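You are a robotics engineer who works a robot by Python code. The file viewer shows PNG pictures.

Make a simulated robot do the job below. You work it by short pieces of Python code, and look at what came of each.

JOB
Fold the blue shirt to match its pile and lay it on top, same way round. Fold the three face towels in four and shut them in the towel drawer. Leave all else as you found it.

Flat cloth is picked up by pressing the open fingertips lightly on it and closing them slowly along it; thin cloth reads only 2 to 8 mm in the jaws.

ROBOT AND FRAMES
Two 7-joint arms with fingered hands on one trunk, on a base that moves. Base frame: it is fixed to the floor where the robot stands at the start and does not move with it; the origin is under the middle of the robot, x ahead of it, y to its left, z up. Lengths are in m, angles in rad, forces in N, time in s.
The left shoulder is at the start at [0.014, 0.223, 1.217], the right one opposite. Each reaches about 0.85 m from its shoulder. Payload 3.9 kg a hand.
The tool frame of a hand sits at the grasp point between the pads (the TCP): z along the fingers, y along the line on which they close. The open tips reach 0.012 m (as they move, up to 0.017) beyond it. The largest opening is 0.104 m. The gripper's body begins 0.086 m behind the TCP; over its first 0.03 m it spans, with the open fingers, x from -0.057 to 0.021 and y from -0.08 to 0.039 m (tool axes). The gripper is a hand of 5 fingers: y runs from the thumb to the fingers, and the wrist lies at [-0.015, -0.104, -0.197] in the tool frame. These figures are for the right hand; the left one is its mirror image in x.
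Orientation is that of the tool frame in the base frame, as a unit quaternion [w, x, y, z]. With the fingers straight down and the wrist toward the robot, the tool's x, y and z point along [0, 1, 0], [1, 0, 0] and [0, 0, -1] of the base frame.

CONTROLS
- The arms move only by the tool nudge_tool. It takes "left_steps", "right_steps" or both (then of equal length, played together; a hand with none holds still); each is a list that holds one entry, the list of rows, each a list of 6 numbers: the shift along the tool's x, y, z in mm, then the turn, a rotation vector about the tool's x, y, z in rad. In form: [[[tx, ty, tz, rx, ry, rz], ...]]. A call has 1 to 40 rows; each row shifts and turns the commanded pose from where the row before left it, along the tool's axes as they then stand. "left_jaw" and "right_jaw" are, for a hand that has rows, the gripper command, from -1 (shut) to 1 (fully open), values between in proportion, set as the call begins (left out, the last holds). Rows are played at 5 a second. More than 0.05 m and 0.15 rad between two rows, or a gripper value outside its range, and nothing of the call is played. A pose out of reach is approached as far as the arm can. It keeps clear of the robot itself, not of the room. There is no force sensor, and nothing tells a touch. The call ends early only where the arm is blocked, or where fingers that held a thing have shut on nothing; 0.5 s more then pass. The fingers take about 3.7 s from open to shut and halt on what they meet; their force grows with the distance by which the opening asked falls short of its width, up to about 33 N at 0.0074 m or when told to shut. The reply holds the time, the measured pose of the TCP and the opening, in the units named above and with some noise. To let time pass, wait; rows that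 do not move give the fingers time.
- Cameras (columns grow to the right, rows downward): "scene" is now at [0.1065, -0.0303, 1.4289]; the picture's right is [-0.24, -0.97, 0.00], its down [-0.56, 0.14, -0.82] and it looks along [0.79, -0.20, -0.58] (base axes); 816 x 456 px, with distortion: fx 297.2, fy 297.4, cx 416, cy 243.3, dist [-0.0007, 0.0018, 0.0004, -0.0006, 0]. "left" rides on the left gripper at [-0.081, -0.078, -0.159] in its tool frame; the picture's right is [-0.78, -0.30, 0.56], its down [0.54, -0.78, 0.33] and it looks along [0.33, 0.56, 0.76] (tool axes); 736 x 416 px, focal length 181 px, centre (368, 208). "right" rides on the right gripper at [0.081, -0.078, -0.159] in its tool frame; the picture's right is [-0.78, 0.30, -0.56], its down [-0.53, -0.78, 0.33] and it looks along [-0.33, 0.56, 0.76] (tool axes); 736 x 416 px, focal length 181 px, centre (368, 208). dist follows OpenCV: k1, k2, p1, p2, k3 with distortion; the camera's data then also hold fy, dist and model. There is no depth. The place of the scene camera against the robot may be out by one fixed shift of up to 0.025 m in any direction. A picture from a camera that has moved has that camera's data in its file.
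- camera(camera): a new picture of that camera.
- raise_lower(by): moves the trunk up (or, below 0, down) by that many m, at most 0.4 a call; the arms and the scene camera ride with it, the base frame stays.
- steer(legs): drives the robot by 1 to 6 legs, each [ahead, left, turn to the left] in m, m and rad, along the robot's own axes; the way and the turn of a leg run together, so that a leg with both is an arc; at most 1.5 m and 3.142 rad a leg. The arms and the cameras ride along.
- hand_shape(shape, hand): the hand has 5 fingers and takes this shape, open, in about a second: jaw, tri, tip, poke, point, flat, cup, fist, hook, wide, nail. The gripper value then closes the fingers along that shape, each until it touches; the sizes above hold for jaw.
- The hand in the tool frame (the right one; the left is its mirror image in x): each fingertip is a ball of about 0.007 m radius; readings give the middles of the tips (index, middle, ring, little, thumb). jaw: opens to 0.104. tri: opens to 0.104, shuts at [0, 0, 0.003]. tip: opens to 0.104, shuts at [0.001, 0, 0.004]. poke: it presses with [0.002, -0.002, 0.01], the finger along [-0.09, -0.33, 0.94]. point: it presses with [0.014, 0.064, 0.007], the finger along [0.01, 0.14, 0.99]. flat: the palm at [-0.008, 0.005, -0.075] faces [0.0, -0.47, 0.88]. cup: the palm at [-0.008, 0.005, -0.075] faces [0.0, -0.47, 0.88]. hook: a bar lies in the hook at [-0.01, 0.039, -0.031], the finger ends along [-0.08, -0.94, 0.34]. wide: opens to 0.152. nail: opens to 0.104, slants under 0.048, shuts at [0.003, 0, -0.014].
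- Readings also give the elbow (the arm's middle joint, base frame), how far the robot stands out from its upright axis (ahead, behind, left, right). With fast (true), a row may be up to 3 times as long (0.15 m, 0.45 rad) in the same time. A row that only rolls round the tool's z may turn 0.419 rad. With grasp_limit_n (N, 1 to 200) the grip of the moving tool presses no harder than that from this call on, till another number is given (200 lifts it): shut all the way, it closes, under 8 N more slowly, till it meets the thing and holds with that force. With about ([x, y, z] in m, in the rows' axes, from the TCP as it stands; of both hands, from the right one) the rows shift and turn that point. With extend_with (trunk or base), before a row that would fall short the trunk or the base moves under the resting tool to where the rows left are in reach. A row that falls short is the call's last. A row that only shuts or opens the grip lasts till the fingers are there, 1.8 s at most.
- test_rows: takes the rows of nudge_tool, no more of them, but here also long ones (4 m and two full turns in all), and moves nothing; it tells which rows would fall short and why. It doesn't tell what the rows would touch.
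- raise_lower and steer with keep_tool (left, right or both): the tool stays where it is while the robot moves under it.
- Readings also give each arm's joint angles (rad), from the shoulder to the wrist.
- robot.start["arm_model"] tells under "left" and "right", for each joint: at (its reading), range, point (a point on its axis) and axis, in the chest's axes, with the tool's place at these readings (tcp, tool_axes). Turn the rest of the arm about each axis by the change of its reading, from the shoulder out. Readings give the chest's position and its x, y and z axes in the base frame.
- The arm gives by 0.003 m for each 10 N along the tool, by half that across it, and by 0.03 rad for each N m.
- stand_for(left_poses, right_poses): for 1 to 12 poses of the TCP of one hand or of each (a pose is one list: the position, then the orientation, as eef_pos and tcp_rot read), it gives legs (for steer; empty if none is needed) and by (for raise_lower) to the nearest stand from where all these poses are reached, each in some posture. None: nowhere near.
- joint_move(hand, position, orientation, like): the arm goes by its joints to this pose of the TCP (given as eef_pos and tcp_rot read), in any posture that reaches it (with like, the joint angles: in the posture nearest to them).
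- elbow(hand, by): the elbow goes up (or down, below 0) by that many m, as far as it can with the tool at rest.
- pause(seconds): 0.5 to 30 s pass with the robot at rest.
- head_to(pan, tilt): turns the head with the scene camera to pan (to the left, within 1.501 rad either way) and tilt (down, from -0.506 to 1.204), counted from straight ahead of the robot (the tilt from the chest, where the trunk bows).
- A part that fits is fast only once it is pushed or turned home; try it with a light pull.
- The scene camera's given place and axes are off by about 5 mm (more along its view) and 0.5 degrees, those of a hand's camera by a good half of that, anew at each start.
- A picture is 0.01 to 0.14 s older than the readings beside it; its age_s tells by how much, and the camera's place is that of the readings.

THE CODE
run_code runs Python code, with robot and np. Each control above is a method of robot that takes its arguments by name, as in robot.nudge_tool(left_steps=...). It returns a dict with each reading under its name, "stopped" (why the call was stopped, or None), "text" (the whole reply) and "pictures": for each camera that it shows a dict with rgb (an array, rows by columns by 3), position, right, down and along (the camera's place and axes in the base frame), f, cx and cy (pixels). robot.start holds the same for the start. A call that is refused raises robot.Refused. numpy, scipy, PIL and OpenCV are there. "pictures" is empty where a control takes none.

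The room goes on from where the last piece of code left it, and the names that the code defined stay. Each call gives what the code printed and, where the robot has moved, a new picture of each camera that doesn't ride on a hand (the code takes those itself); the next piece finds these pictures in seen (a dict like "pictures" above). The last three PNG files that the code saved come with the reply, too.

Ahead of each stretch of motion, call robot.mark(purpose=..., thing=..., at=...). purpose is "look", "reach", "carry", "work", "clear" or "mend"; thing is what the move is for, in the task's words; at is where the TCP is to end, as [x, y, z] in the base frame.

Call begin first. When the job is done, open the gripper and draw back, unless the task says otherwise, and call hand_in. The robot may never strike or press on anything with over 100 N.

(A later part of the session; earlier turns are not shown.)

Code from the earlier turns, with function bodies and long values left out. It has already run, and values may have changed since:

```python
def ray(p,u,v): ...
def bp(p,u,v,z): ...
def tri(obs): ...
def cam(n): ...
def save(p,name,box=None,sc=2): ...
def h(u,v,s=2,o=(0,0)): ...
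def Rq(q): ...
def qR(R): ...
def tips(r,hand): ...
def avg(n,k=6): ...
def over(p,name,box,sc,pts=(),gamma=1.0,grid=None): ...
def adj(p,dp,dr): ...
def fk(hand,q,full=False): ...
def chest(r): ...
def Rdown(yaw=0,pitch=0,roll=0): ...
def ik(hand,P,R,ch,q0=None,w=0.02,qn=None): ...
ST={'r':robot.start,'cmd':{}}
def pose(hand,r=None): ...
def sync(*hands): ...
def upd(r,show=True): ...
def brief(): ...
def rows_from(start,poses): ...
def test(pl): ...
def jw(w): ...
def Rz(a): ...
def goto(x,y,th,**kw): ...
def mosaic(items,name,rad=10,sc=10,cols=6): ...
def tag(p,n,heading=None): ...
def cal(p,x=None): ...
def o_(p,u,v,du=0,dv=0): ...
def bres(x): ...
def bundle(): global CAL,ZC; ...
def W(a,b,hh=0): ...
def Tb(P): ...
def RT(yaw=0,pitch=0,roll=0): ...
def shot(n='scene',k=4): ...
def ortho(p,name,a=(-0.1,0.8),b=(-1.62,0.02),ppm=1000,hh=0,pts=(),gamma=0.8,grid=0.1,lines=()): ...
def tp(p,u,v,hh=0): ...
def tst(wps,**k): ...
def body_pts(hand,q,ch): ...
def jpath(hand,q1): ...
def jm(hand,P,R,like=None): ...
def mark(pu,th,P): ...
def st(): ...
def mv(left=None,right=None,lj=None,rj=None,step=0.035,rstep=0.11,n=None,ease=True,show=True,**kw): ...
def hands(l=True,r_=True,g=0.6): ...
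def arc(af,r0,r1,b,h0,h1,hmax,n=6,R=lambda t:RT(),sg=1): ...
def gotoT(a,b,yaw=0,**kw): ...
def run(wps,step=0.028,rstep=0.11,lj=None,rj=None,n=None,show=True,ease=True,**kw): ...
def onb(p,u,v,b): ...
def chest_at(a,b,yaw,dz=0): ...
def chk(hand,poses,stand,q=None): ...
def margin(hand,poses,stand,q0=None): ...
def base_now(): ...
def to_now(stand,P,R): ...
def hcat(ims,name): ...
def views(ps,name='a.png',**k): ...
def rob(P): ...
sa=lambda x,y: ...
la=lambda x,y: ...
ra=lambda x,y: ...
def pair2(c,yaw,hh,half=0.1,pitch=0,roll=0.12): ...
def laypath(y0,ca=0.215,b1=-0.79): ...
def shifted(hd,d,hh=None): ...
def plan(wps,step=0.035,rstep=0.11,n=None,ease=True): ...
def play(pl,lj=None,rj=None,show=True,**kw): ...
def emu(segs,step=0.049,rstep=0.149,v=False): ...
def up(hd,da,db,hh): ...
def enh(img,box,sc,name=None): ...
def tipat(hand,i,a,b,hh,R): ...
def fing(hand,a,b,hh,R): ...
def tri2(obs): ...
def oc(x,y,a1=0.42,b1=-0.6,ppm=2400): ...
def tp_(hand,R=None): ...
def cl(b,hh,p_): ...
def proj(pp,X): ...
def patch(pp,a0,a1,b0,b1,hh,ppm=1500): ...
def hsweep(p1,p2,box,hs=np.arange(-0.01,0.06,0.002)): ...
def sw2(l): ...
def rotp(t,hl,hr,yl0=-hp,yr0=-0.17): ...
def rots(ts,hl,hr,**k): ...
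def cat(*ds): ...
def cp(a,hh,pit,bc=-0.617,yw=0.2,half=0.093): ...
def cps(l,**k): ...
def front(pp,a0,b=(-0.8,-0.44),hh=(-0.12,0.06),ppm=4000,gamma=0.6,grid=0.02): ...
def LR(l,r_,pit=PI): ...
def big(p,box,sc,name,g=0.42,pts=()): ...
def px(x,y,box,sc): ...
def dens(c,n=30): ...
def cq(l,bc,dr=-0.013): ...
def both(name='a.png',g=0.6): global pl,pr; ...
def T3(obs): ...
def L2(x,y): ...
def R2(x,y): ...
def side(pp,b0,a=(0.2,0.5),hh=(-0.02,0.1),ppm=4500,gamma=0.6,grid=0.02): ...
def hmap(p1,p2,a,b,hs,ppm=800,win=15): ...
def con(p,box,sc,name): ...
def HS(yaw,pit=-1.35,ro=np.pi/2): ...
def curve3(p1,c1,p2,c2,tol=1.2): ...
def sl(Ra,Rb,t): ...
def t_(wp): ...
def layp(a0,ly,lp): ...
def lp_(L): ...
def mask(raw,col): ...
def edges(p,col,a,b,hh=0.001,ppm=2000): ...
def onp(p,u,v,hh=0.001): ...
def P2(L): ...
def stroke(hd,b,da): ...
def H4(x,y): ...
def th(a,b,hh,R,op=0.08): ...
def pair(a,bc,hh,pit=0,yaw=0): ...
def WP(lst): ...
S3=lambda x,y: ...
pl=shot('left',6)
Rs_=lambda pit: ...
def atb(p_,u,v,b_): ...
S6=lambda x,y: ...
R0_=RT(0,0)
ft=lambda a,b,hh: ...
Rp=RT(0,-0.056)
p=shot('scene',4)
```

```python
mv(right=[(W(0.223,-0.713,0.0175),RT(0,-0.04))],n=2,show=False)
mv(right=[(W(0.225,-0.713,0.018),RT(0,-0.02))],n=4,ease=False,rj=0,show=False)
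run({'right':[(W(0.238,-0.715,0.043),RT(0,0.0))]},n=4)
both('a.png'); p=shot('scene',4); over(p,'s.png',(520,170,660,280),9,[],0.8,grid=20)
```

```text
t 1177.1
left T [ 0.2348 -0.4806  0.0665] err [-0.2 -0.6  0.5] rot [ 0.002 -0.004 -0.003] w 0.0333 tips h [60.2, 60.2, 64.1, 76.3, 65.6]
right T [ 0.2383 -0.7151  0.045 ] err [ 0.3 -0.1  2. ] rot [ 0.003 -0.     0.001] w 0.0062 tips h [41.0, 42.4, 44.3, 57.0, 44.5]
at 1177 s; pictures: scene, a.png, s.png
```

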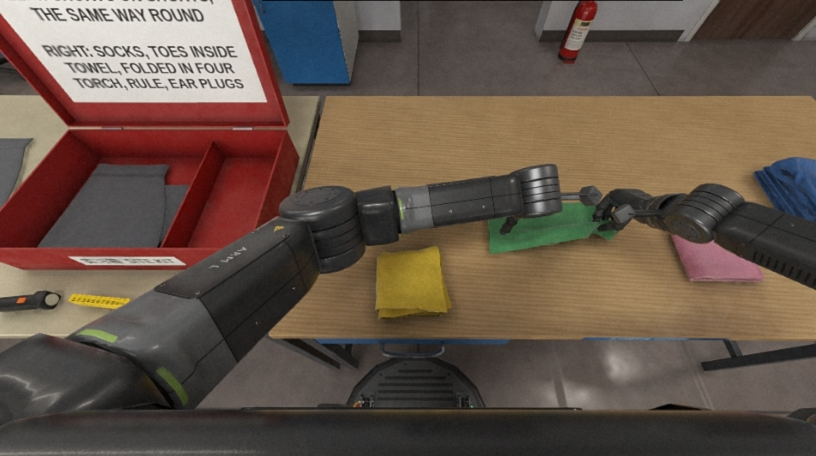

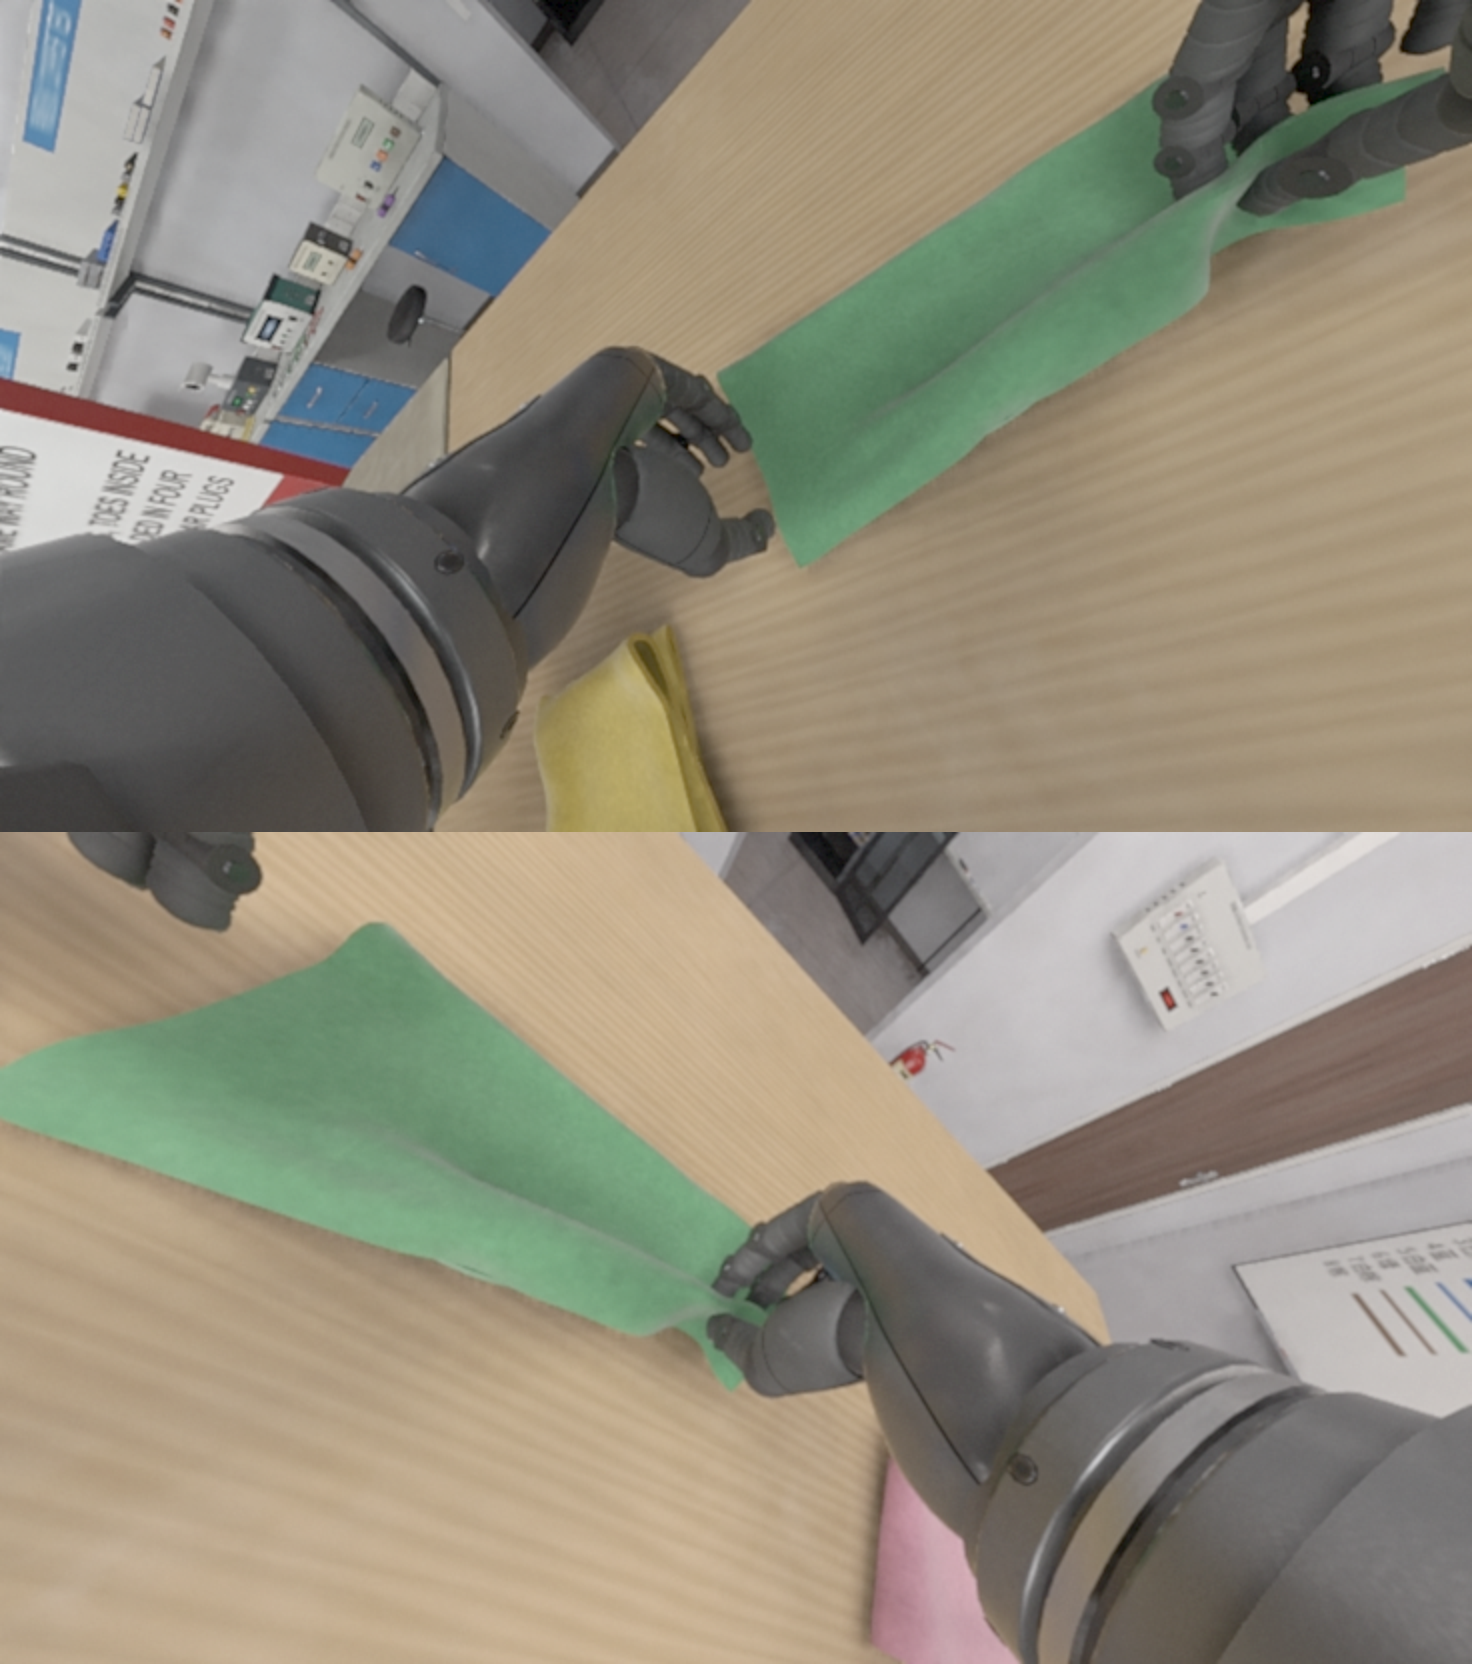

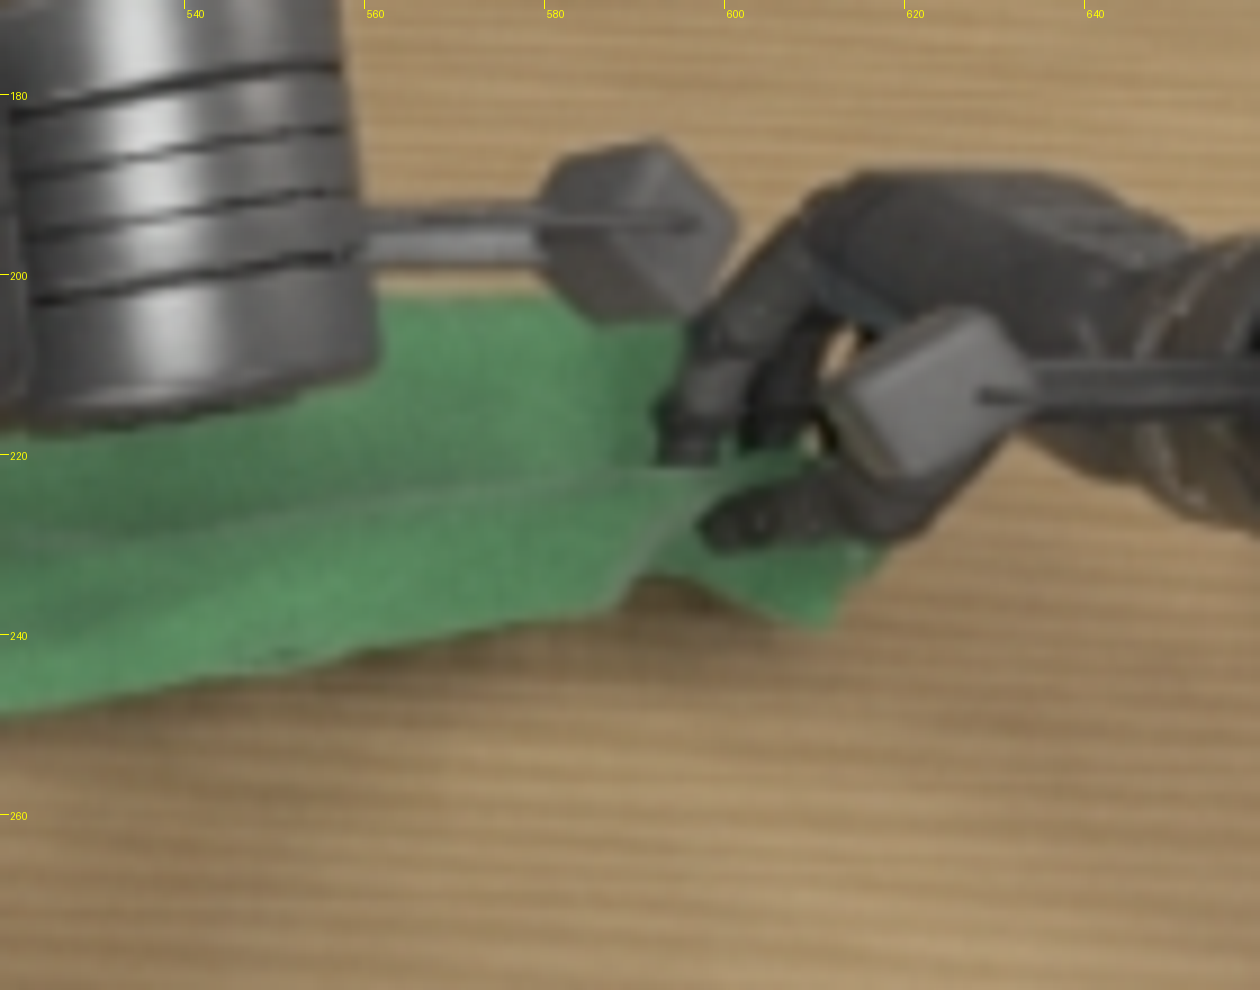

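```python
mv(right=[(W(0.238,-0.715,0.043),RT(0,0.0))],n=2,rj=0.014)
both('a.png'); p=shot('scene',4); over(p,'s.png',(520,170,660,280),9,[],0.8,grid=20)
```

```text
t 1178.3
left T [ 0.2348 -0.4806  0.0665] err [-0.2 -0.6  0.5] rot [ 0.002 -0.004 -0.003] w 0.0333 tips h [60.2, 60.2, 64.1, 76.3, 65.6]
right T [ 0.2382 -0.7151  0.0448] err [ 0.2 -0.1  1.8] rot [0.001 0.001 0.001] w 0.0151 tips h [40.5, 41.2, 44.3, 56.6, 41.8]
at 1178 s; pictures: scene, a.png, s.png
```

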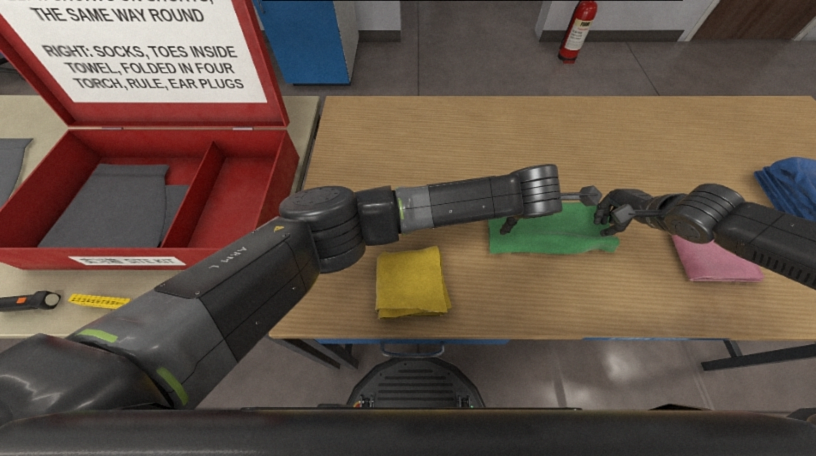

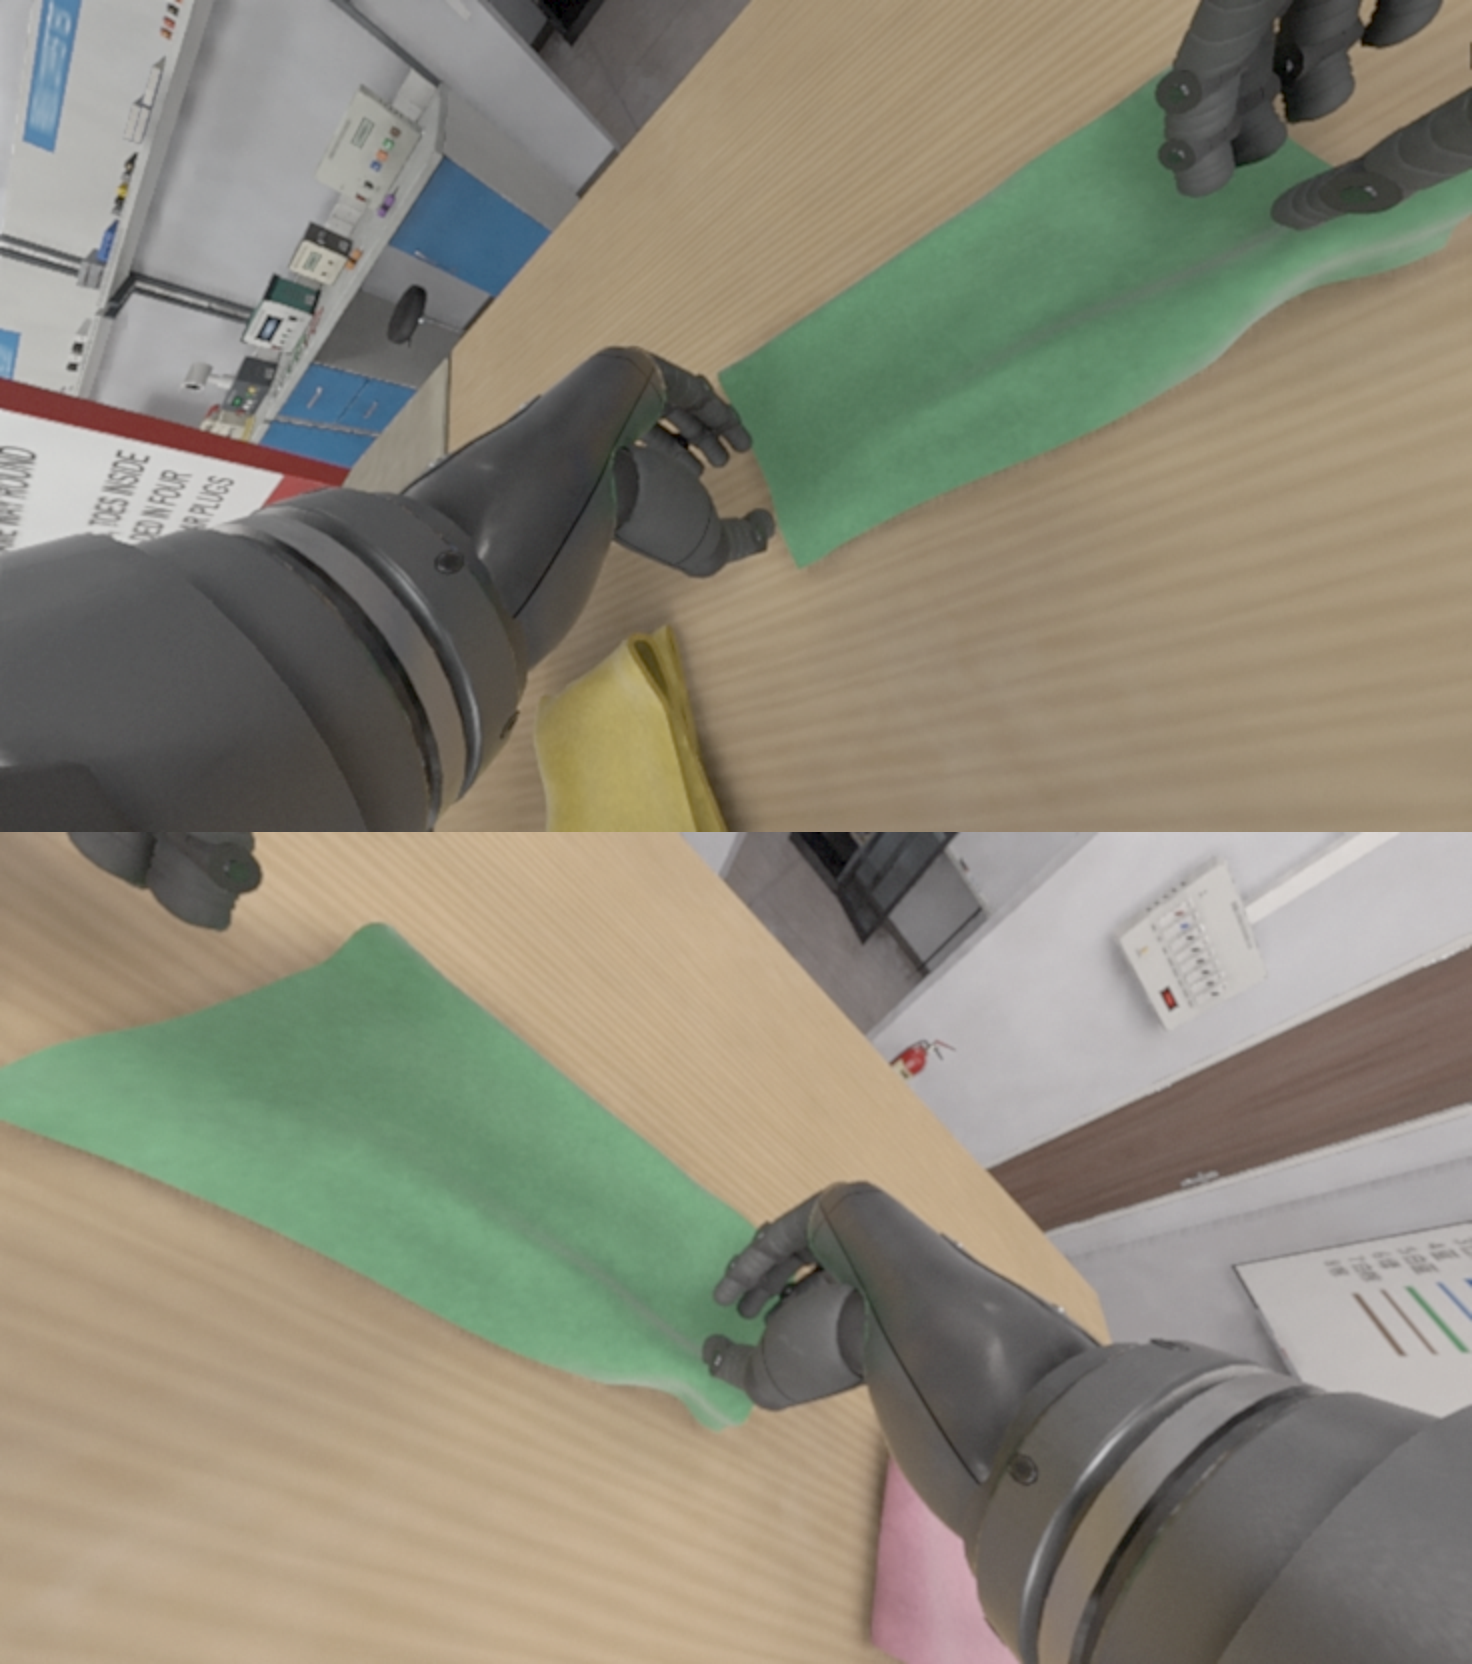

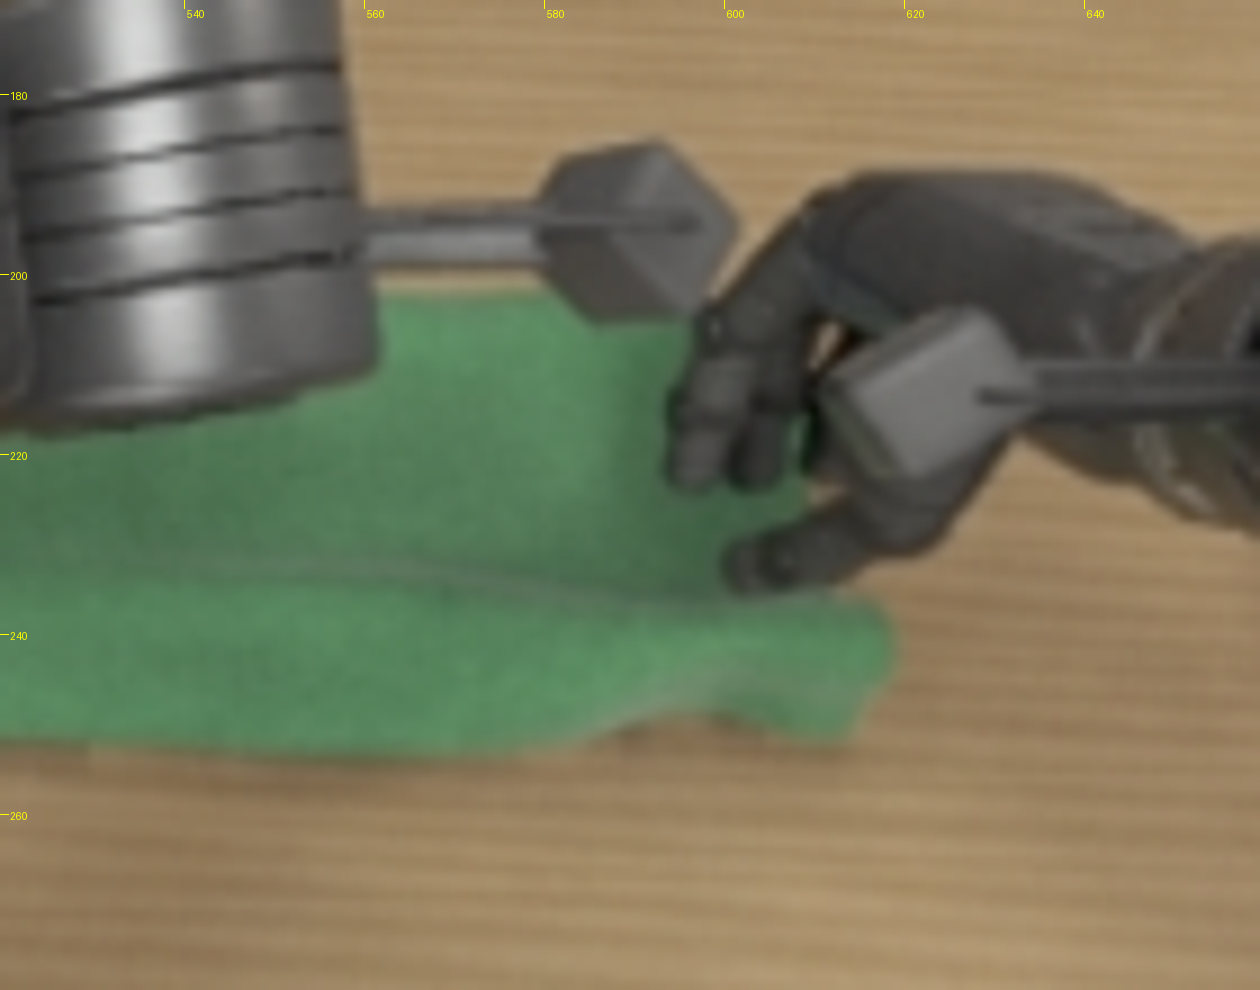

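```python
S9=lambda x,y:(p,520+x/9-0.5,170+y/9-0.5)
print('right corner',T3([S9(848,738),L2(1445,252),R2(718,1432)]))
print('right crest',T3([S9(895,640),R2(752,1412)]))
print('edge',[onp(*q,-0.001).tolist() for q in [L2(803,568),L2(900,512),L2(1030,460),L2(1130,412),L2(1215,360),L2(1295,297),L2(1380,272)]])
print('fold',[onp(*q,0.01).tolist() for q in [R2(400,935),R2(550,1070),R2(700,1190),L2(880,272),L2(1020,170),L2(1165,72),S9(480,293)]])
pl=shot('left',6); pr=shot('right',6)
ortho(pl,'l.png',a=(0.14,0.38),b=(-0.80,-0.40),ppm=3500,hh=0.002,grid=0.02);ortho(pr,'r.png',a=(0.14,0.38),b=(-0.80,-0.40),ppm=3500,hh=0.002,grid=0.02);
```

```text
right corner (array([ 0.193, -0.751,  0.005]), [[0.0, 0.0], [-0.4, -1.0], [-0.5, 0.5]])
right crest (array([ 0.204, -0.747,  0.037]), [[0.1, 0.0], [-0.2, -0.1]])
edge [[0.189, -0.4656, -0.001], [0.1938, -0.5353, -0.001], [0.1892, -0.604, -0.001], [0.1894, -0.6489, -0.001], [0.1937, -0.6851, -0.001], [0.2021, -0.7195, -0.001], [0.1963, -0.7404, -0.001]]
fold [[0.3461, -0.472, 0.01], [0.3323, -0.5647, 0.01], [0.3256, -0.6778, 0.01], [0.3317, -0.607, 0.01], [0.3309, -0.6971, 0.01], [0.3264, -0.7662, 0.01], [0.3313, -0.6887, 0.01]]
at 1178 s; pictures: l.png, r.png
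```

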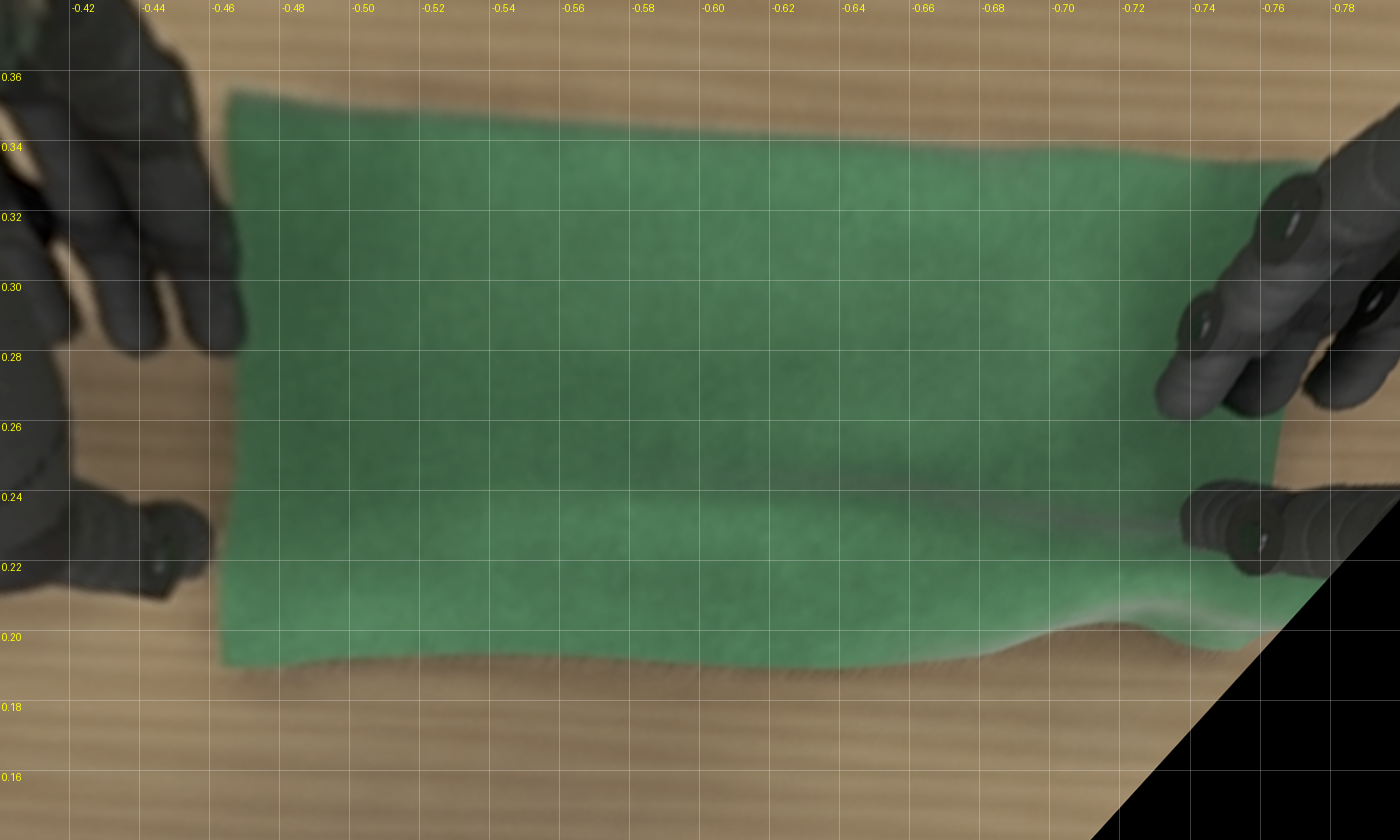

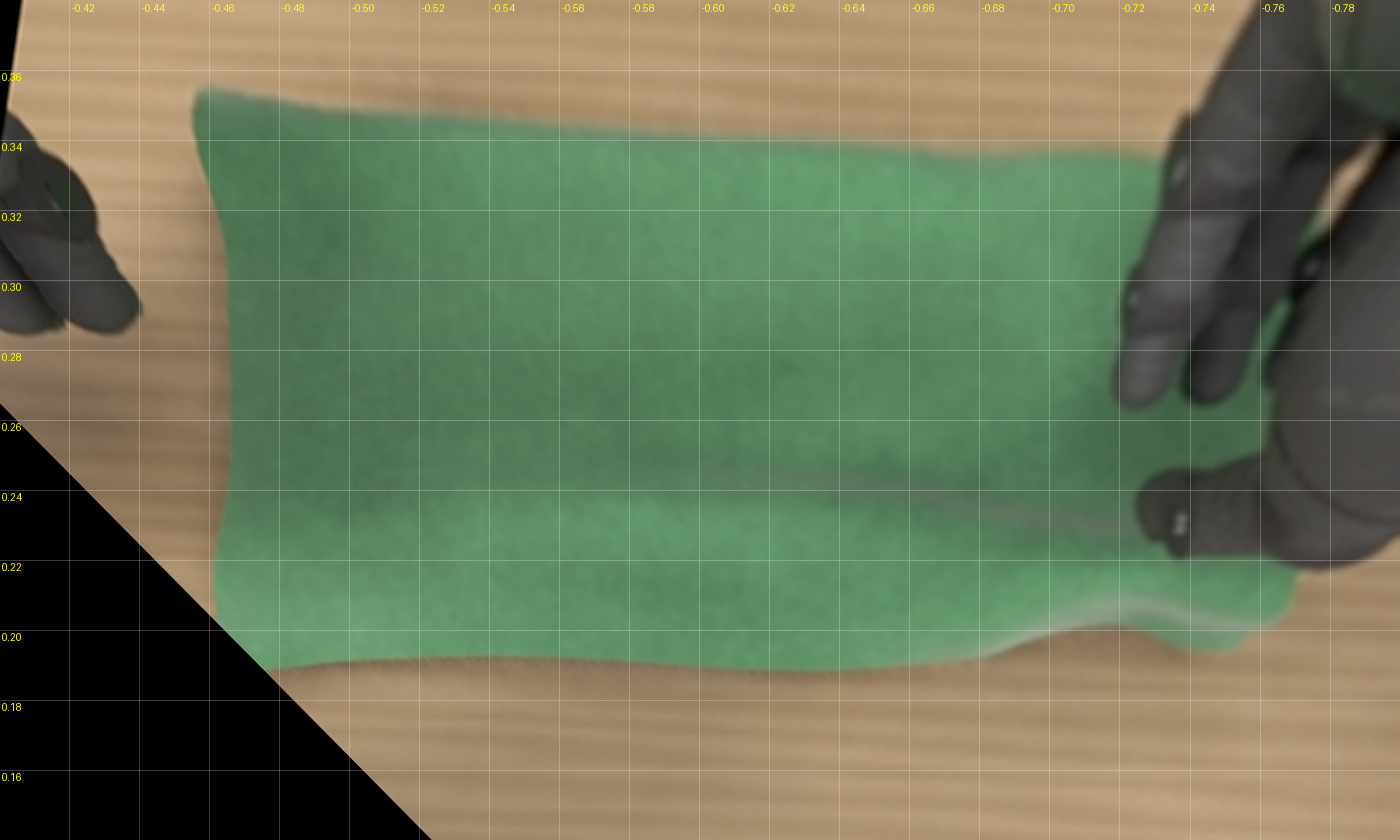

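```python
mark('mend','green face towel',W(0.211,-0.724,0.027))
run({'right':[(W(0.229,-0.718,0.054),R0_),(W(0.212,-0.723,0.052),R0_)]},n=4,rj=0.042,show=False)
run({'right':[(W(0.212,-0.724,0.0245),R0_)]},n=3,show=False)
mv(right=[(W(0.213,-0.724,0.0245),R0_)],n=8,ease=False,rj=0,show=False)
run({'right':[(W(0.238,-0.712,0.06),R0_)]},n=4)
both('a.png'); p=shot('scene',4); over(p,'s.png',(520,170,660,280),9,[],0.8,grid=20)
```

```text
t 1185.2
left T [ 0.2348 -0.4807  0.0664] err [-0.2 -0.7  0.4] rot [ 0.002 -0.004 -0.003] w 0.0333 tips h [60.1, 60.1, 64.0, 76.2, 65.5]
right T [ 0.2383 -0.7116  0.0616] err [0.3 0.4 1.6] rot [0.001 0.001 0.003] w 0.0 tips h [56.8, 57.7, 61.5, 73.7, 57.4]
at 1185 s; pictures: scene, a.png, s.png
```

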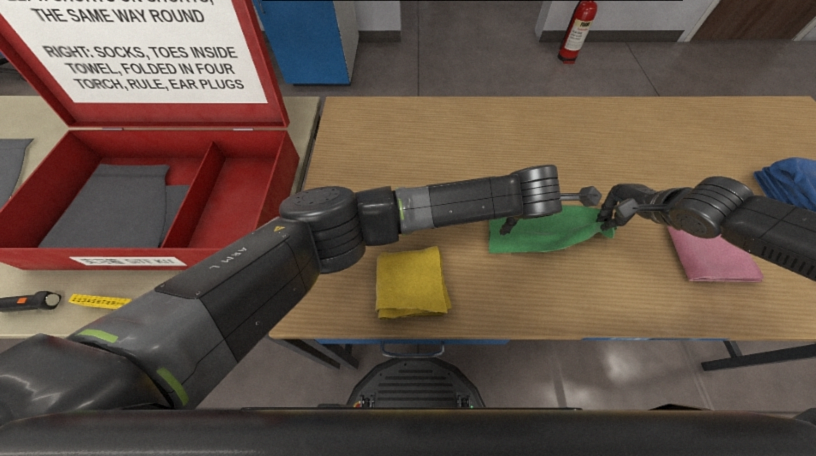

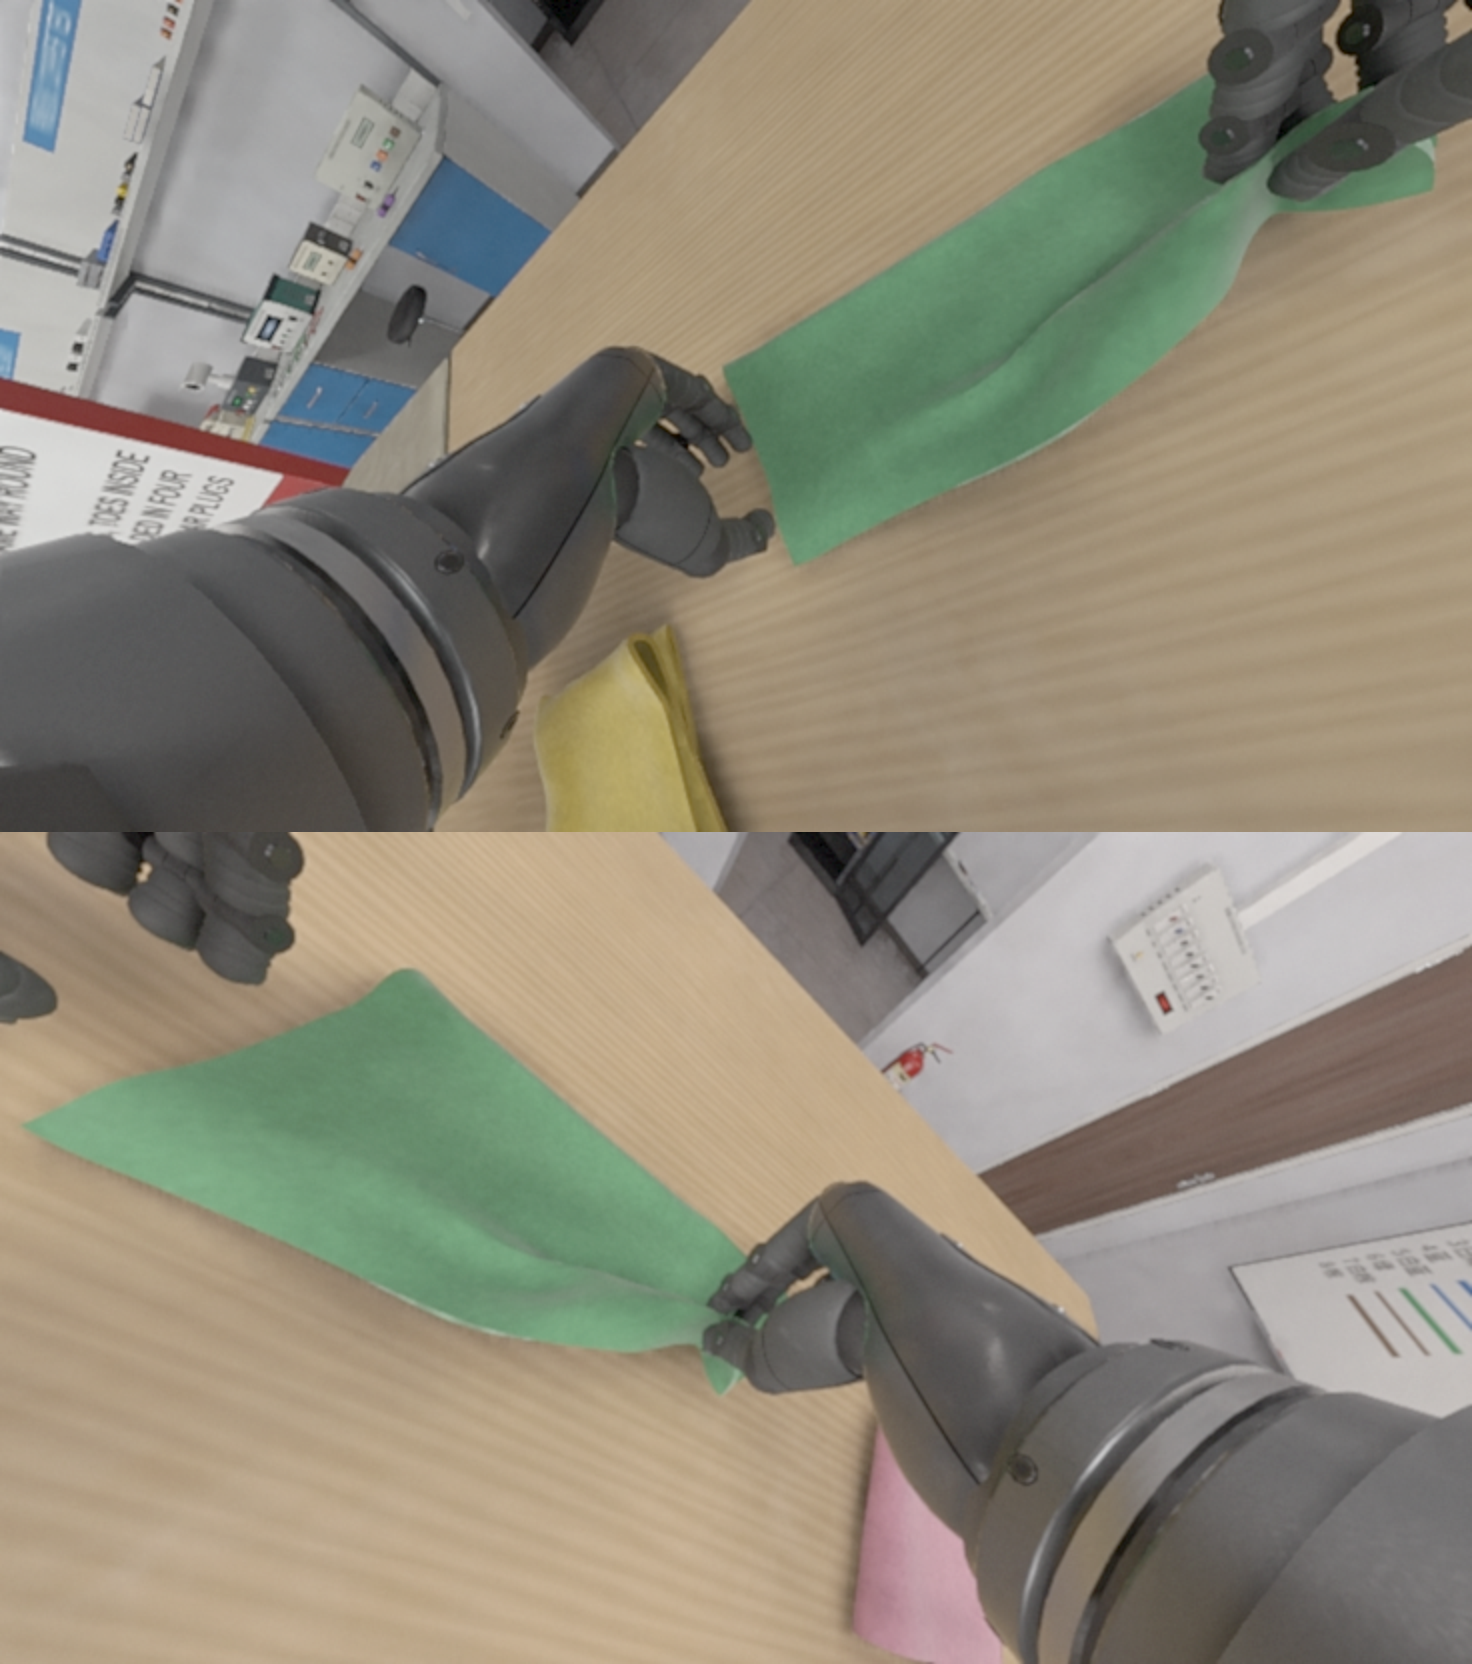

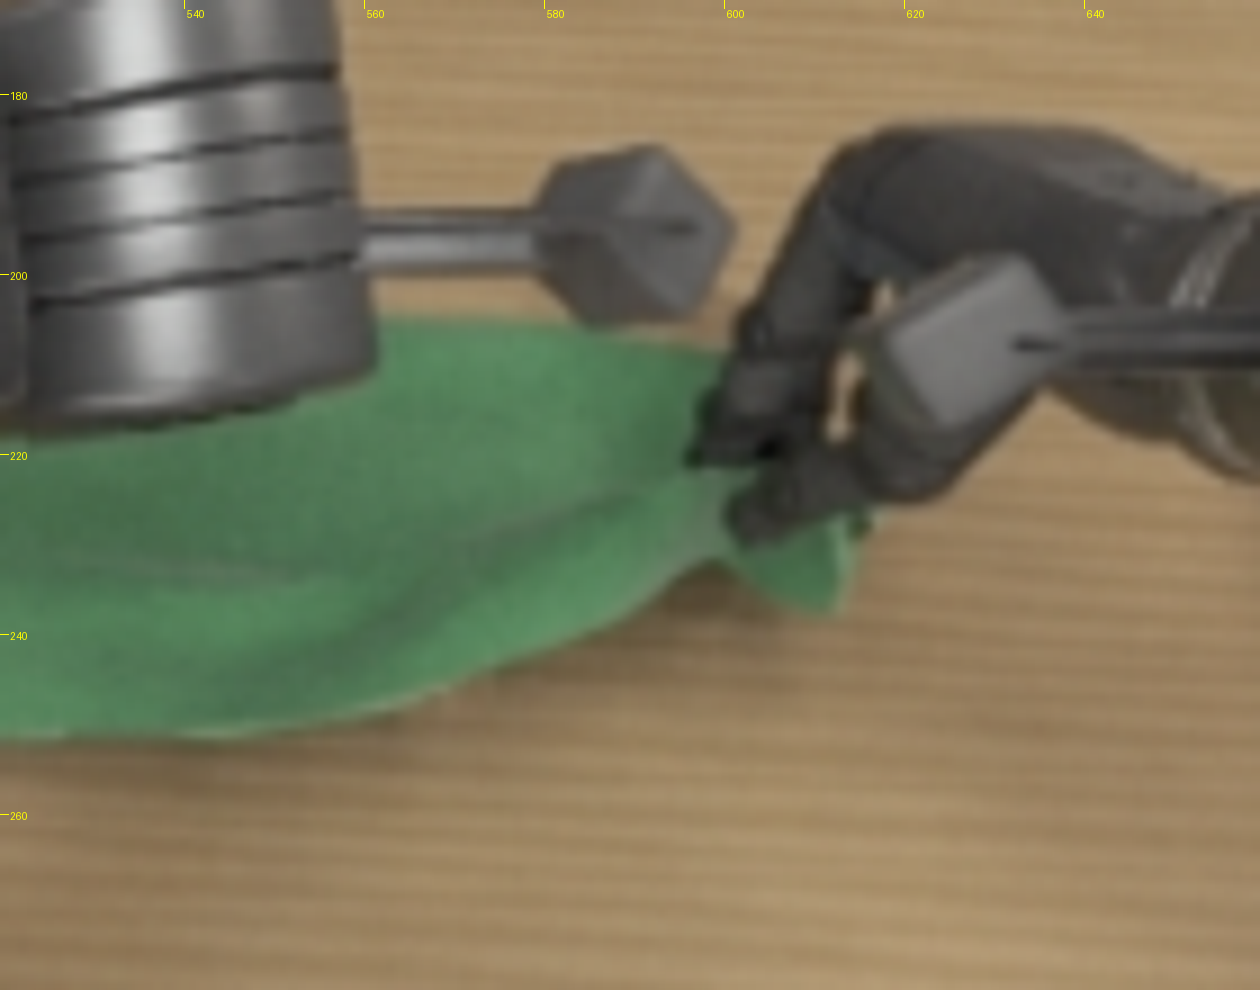

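```python
print(onp(*S9(700,562),-0.002))
run({'right':[(W(0.200,-0.724,0.042),R0_),(W(0.203,-0.725,0.028),R0_),(W(0.217,-0.725,0.0135),RT(0,-0.1))]},step=0.014)
mv(right=[(W(0.204,-0.725,0.0128),RT(0,-0.13))],n=6,ease=False,rj=0.03)
print([np.round(Tb(t),4) for t in tips(ST['r'],'right')])
both('a.png'); p=shot('scene',4); over(p,'s.png',(520,170,660,280),9,[],0.8,grid=20)
```

```text
[ 0.251  -0.7338 -0.002 ]
t 1187.1
left T [ 0.2343 -0.4802  0.0668] err [-0.7 -0.2  0.8] rot [ 0.004 -0.005 -0.003] w 0.0333 tips h [60.5, 60.5, 64.5, 76.7, 65.9]
right T [ 0.2165 -0.7246  0.0171] err [-0.5  0.4  3.6] rot [ 0.004 -0.003  0.006] w 0.0 tips h [13.0, 12.7, 16.9, 29.2, 11.4]
t 1189.1
left T [ 0.2346 -0.4806  0.0666] err [-0.4 -0.6  0.6] rot [ 0.002 -0.004 -0.003] w 0.0333 tips h [60.3, 60.3, 64.2, 76.4, 65.7]
right T [ 0.2034 -0.7252  0.0143] err [-0.6 -0.2  1.5] rot [-0.001  0.001  0.006] w 0.0229 tips h [13.6, 14.1, 16.5, 28.0, 15.0]
[array([ 0.2222, -0.7196,  0.0136]), array([ 0.221 , -0.7367,  0.0141]), array([ 0.2209, -0.753 ,  0.0165]), array([ 0.2219, -0.768 ,  0.028 ]), array([ 0.1974, -0.7243,  0.015 ])]
at 1190 s; pictures: scene, a.png, s.png
```

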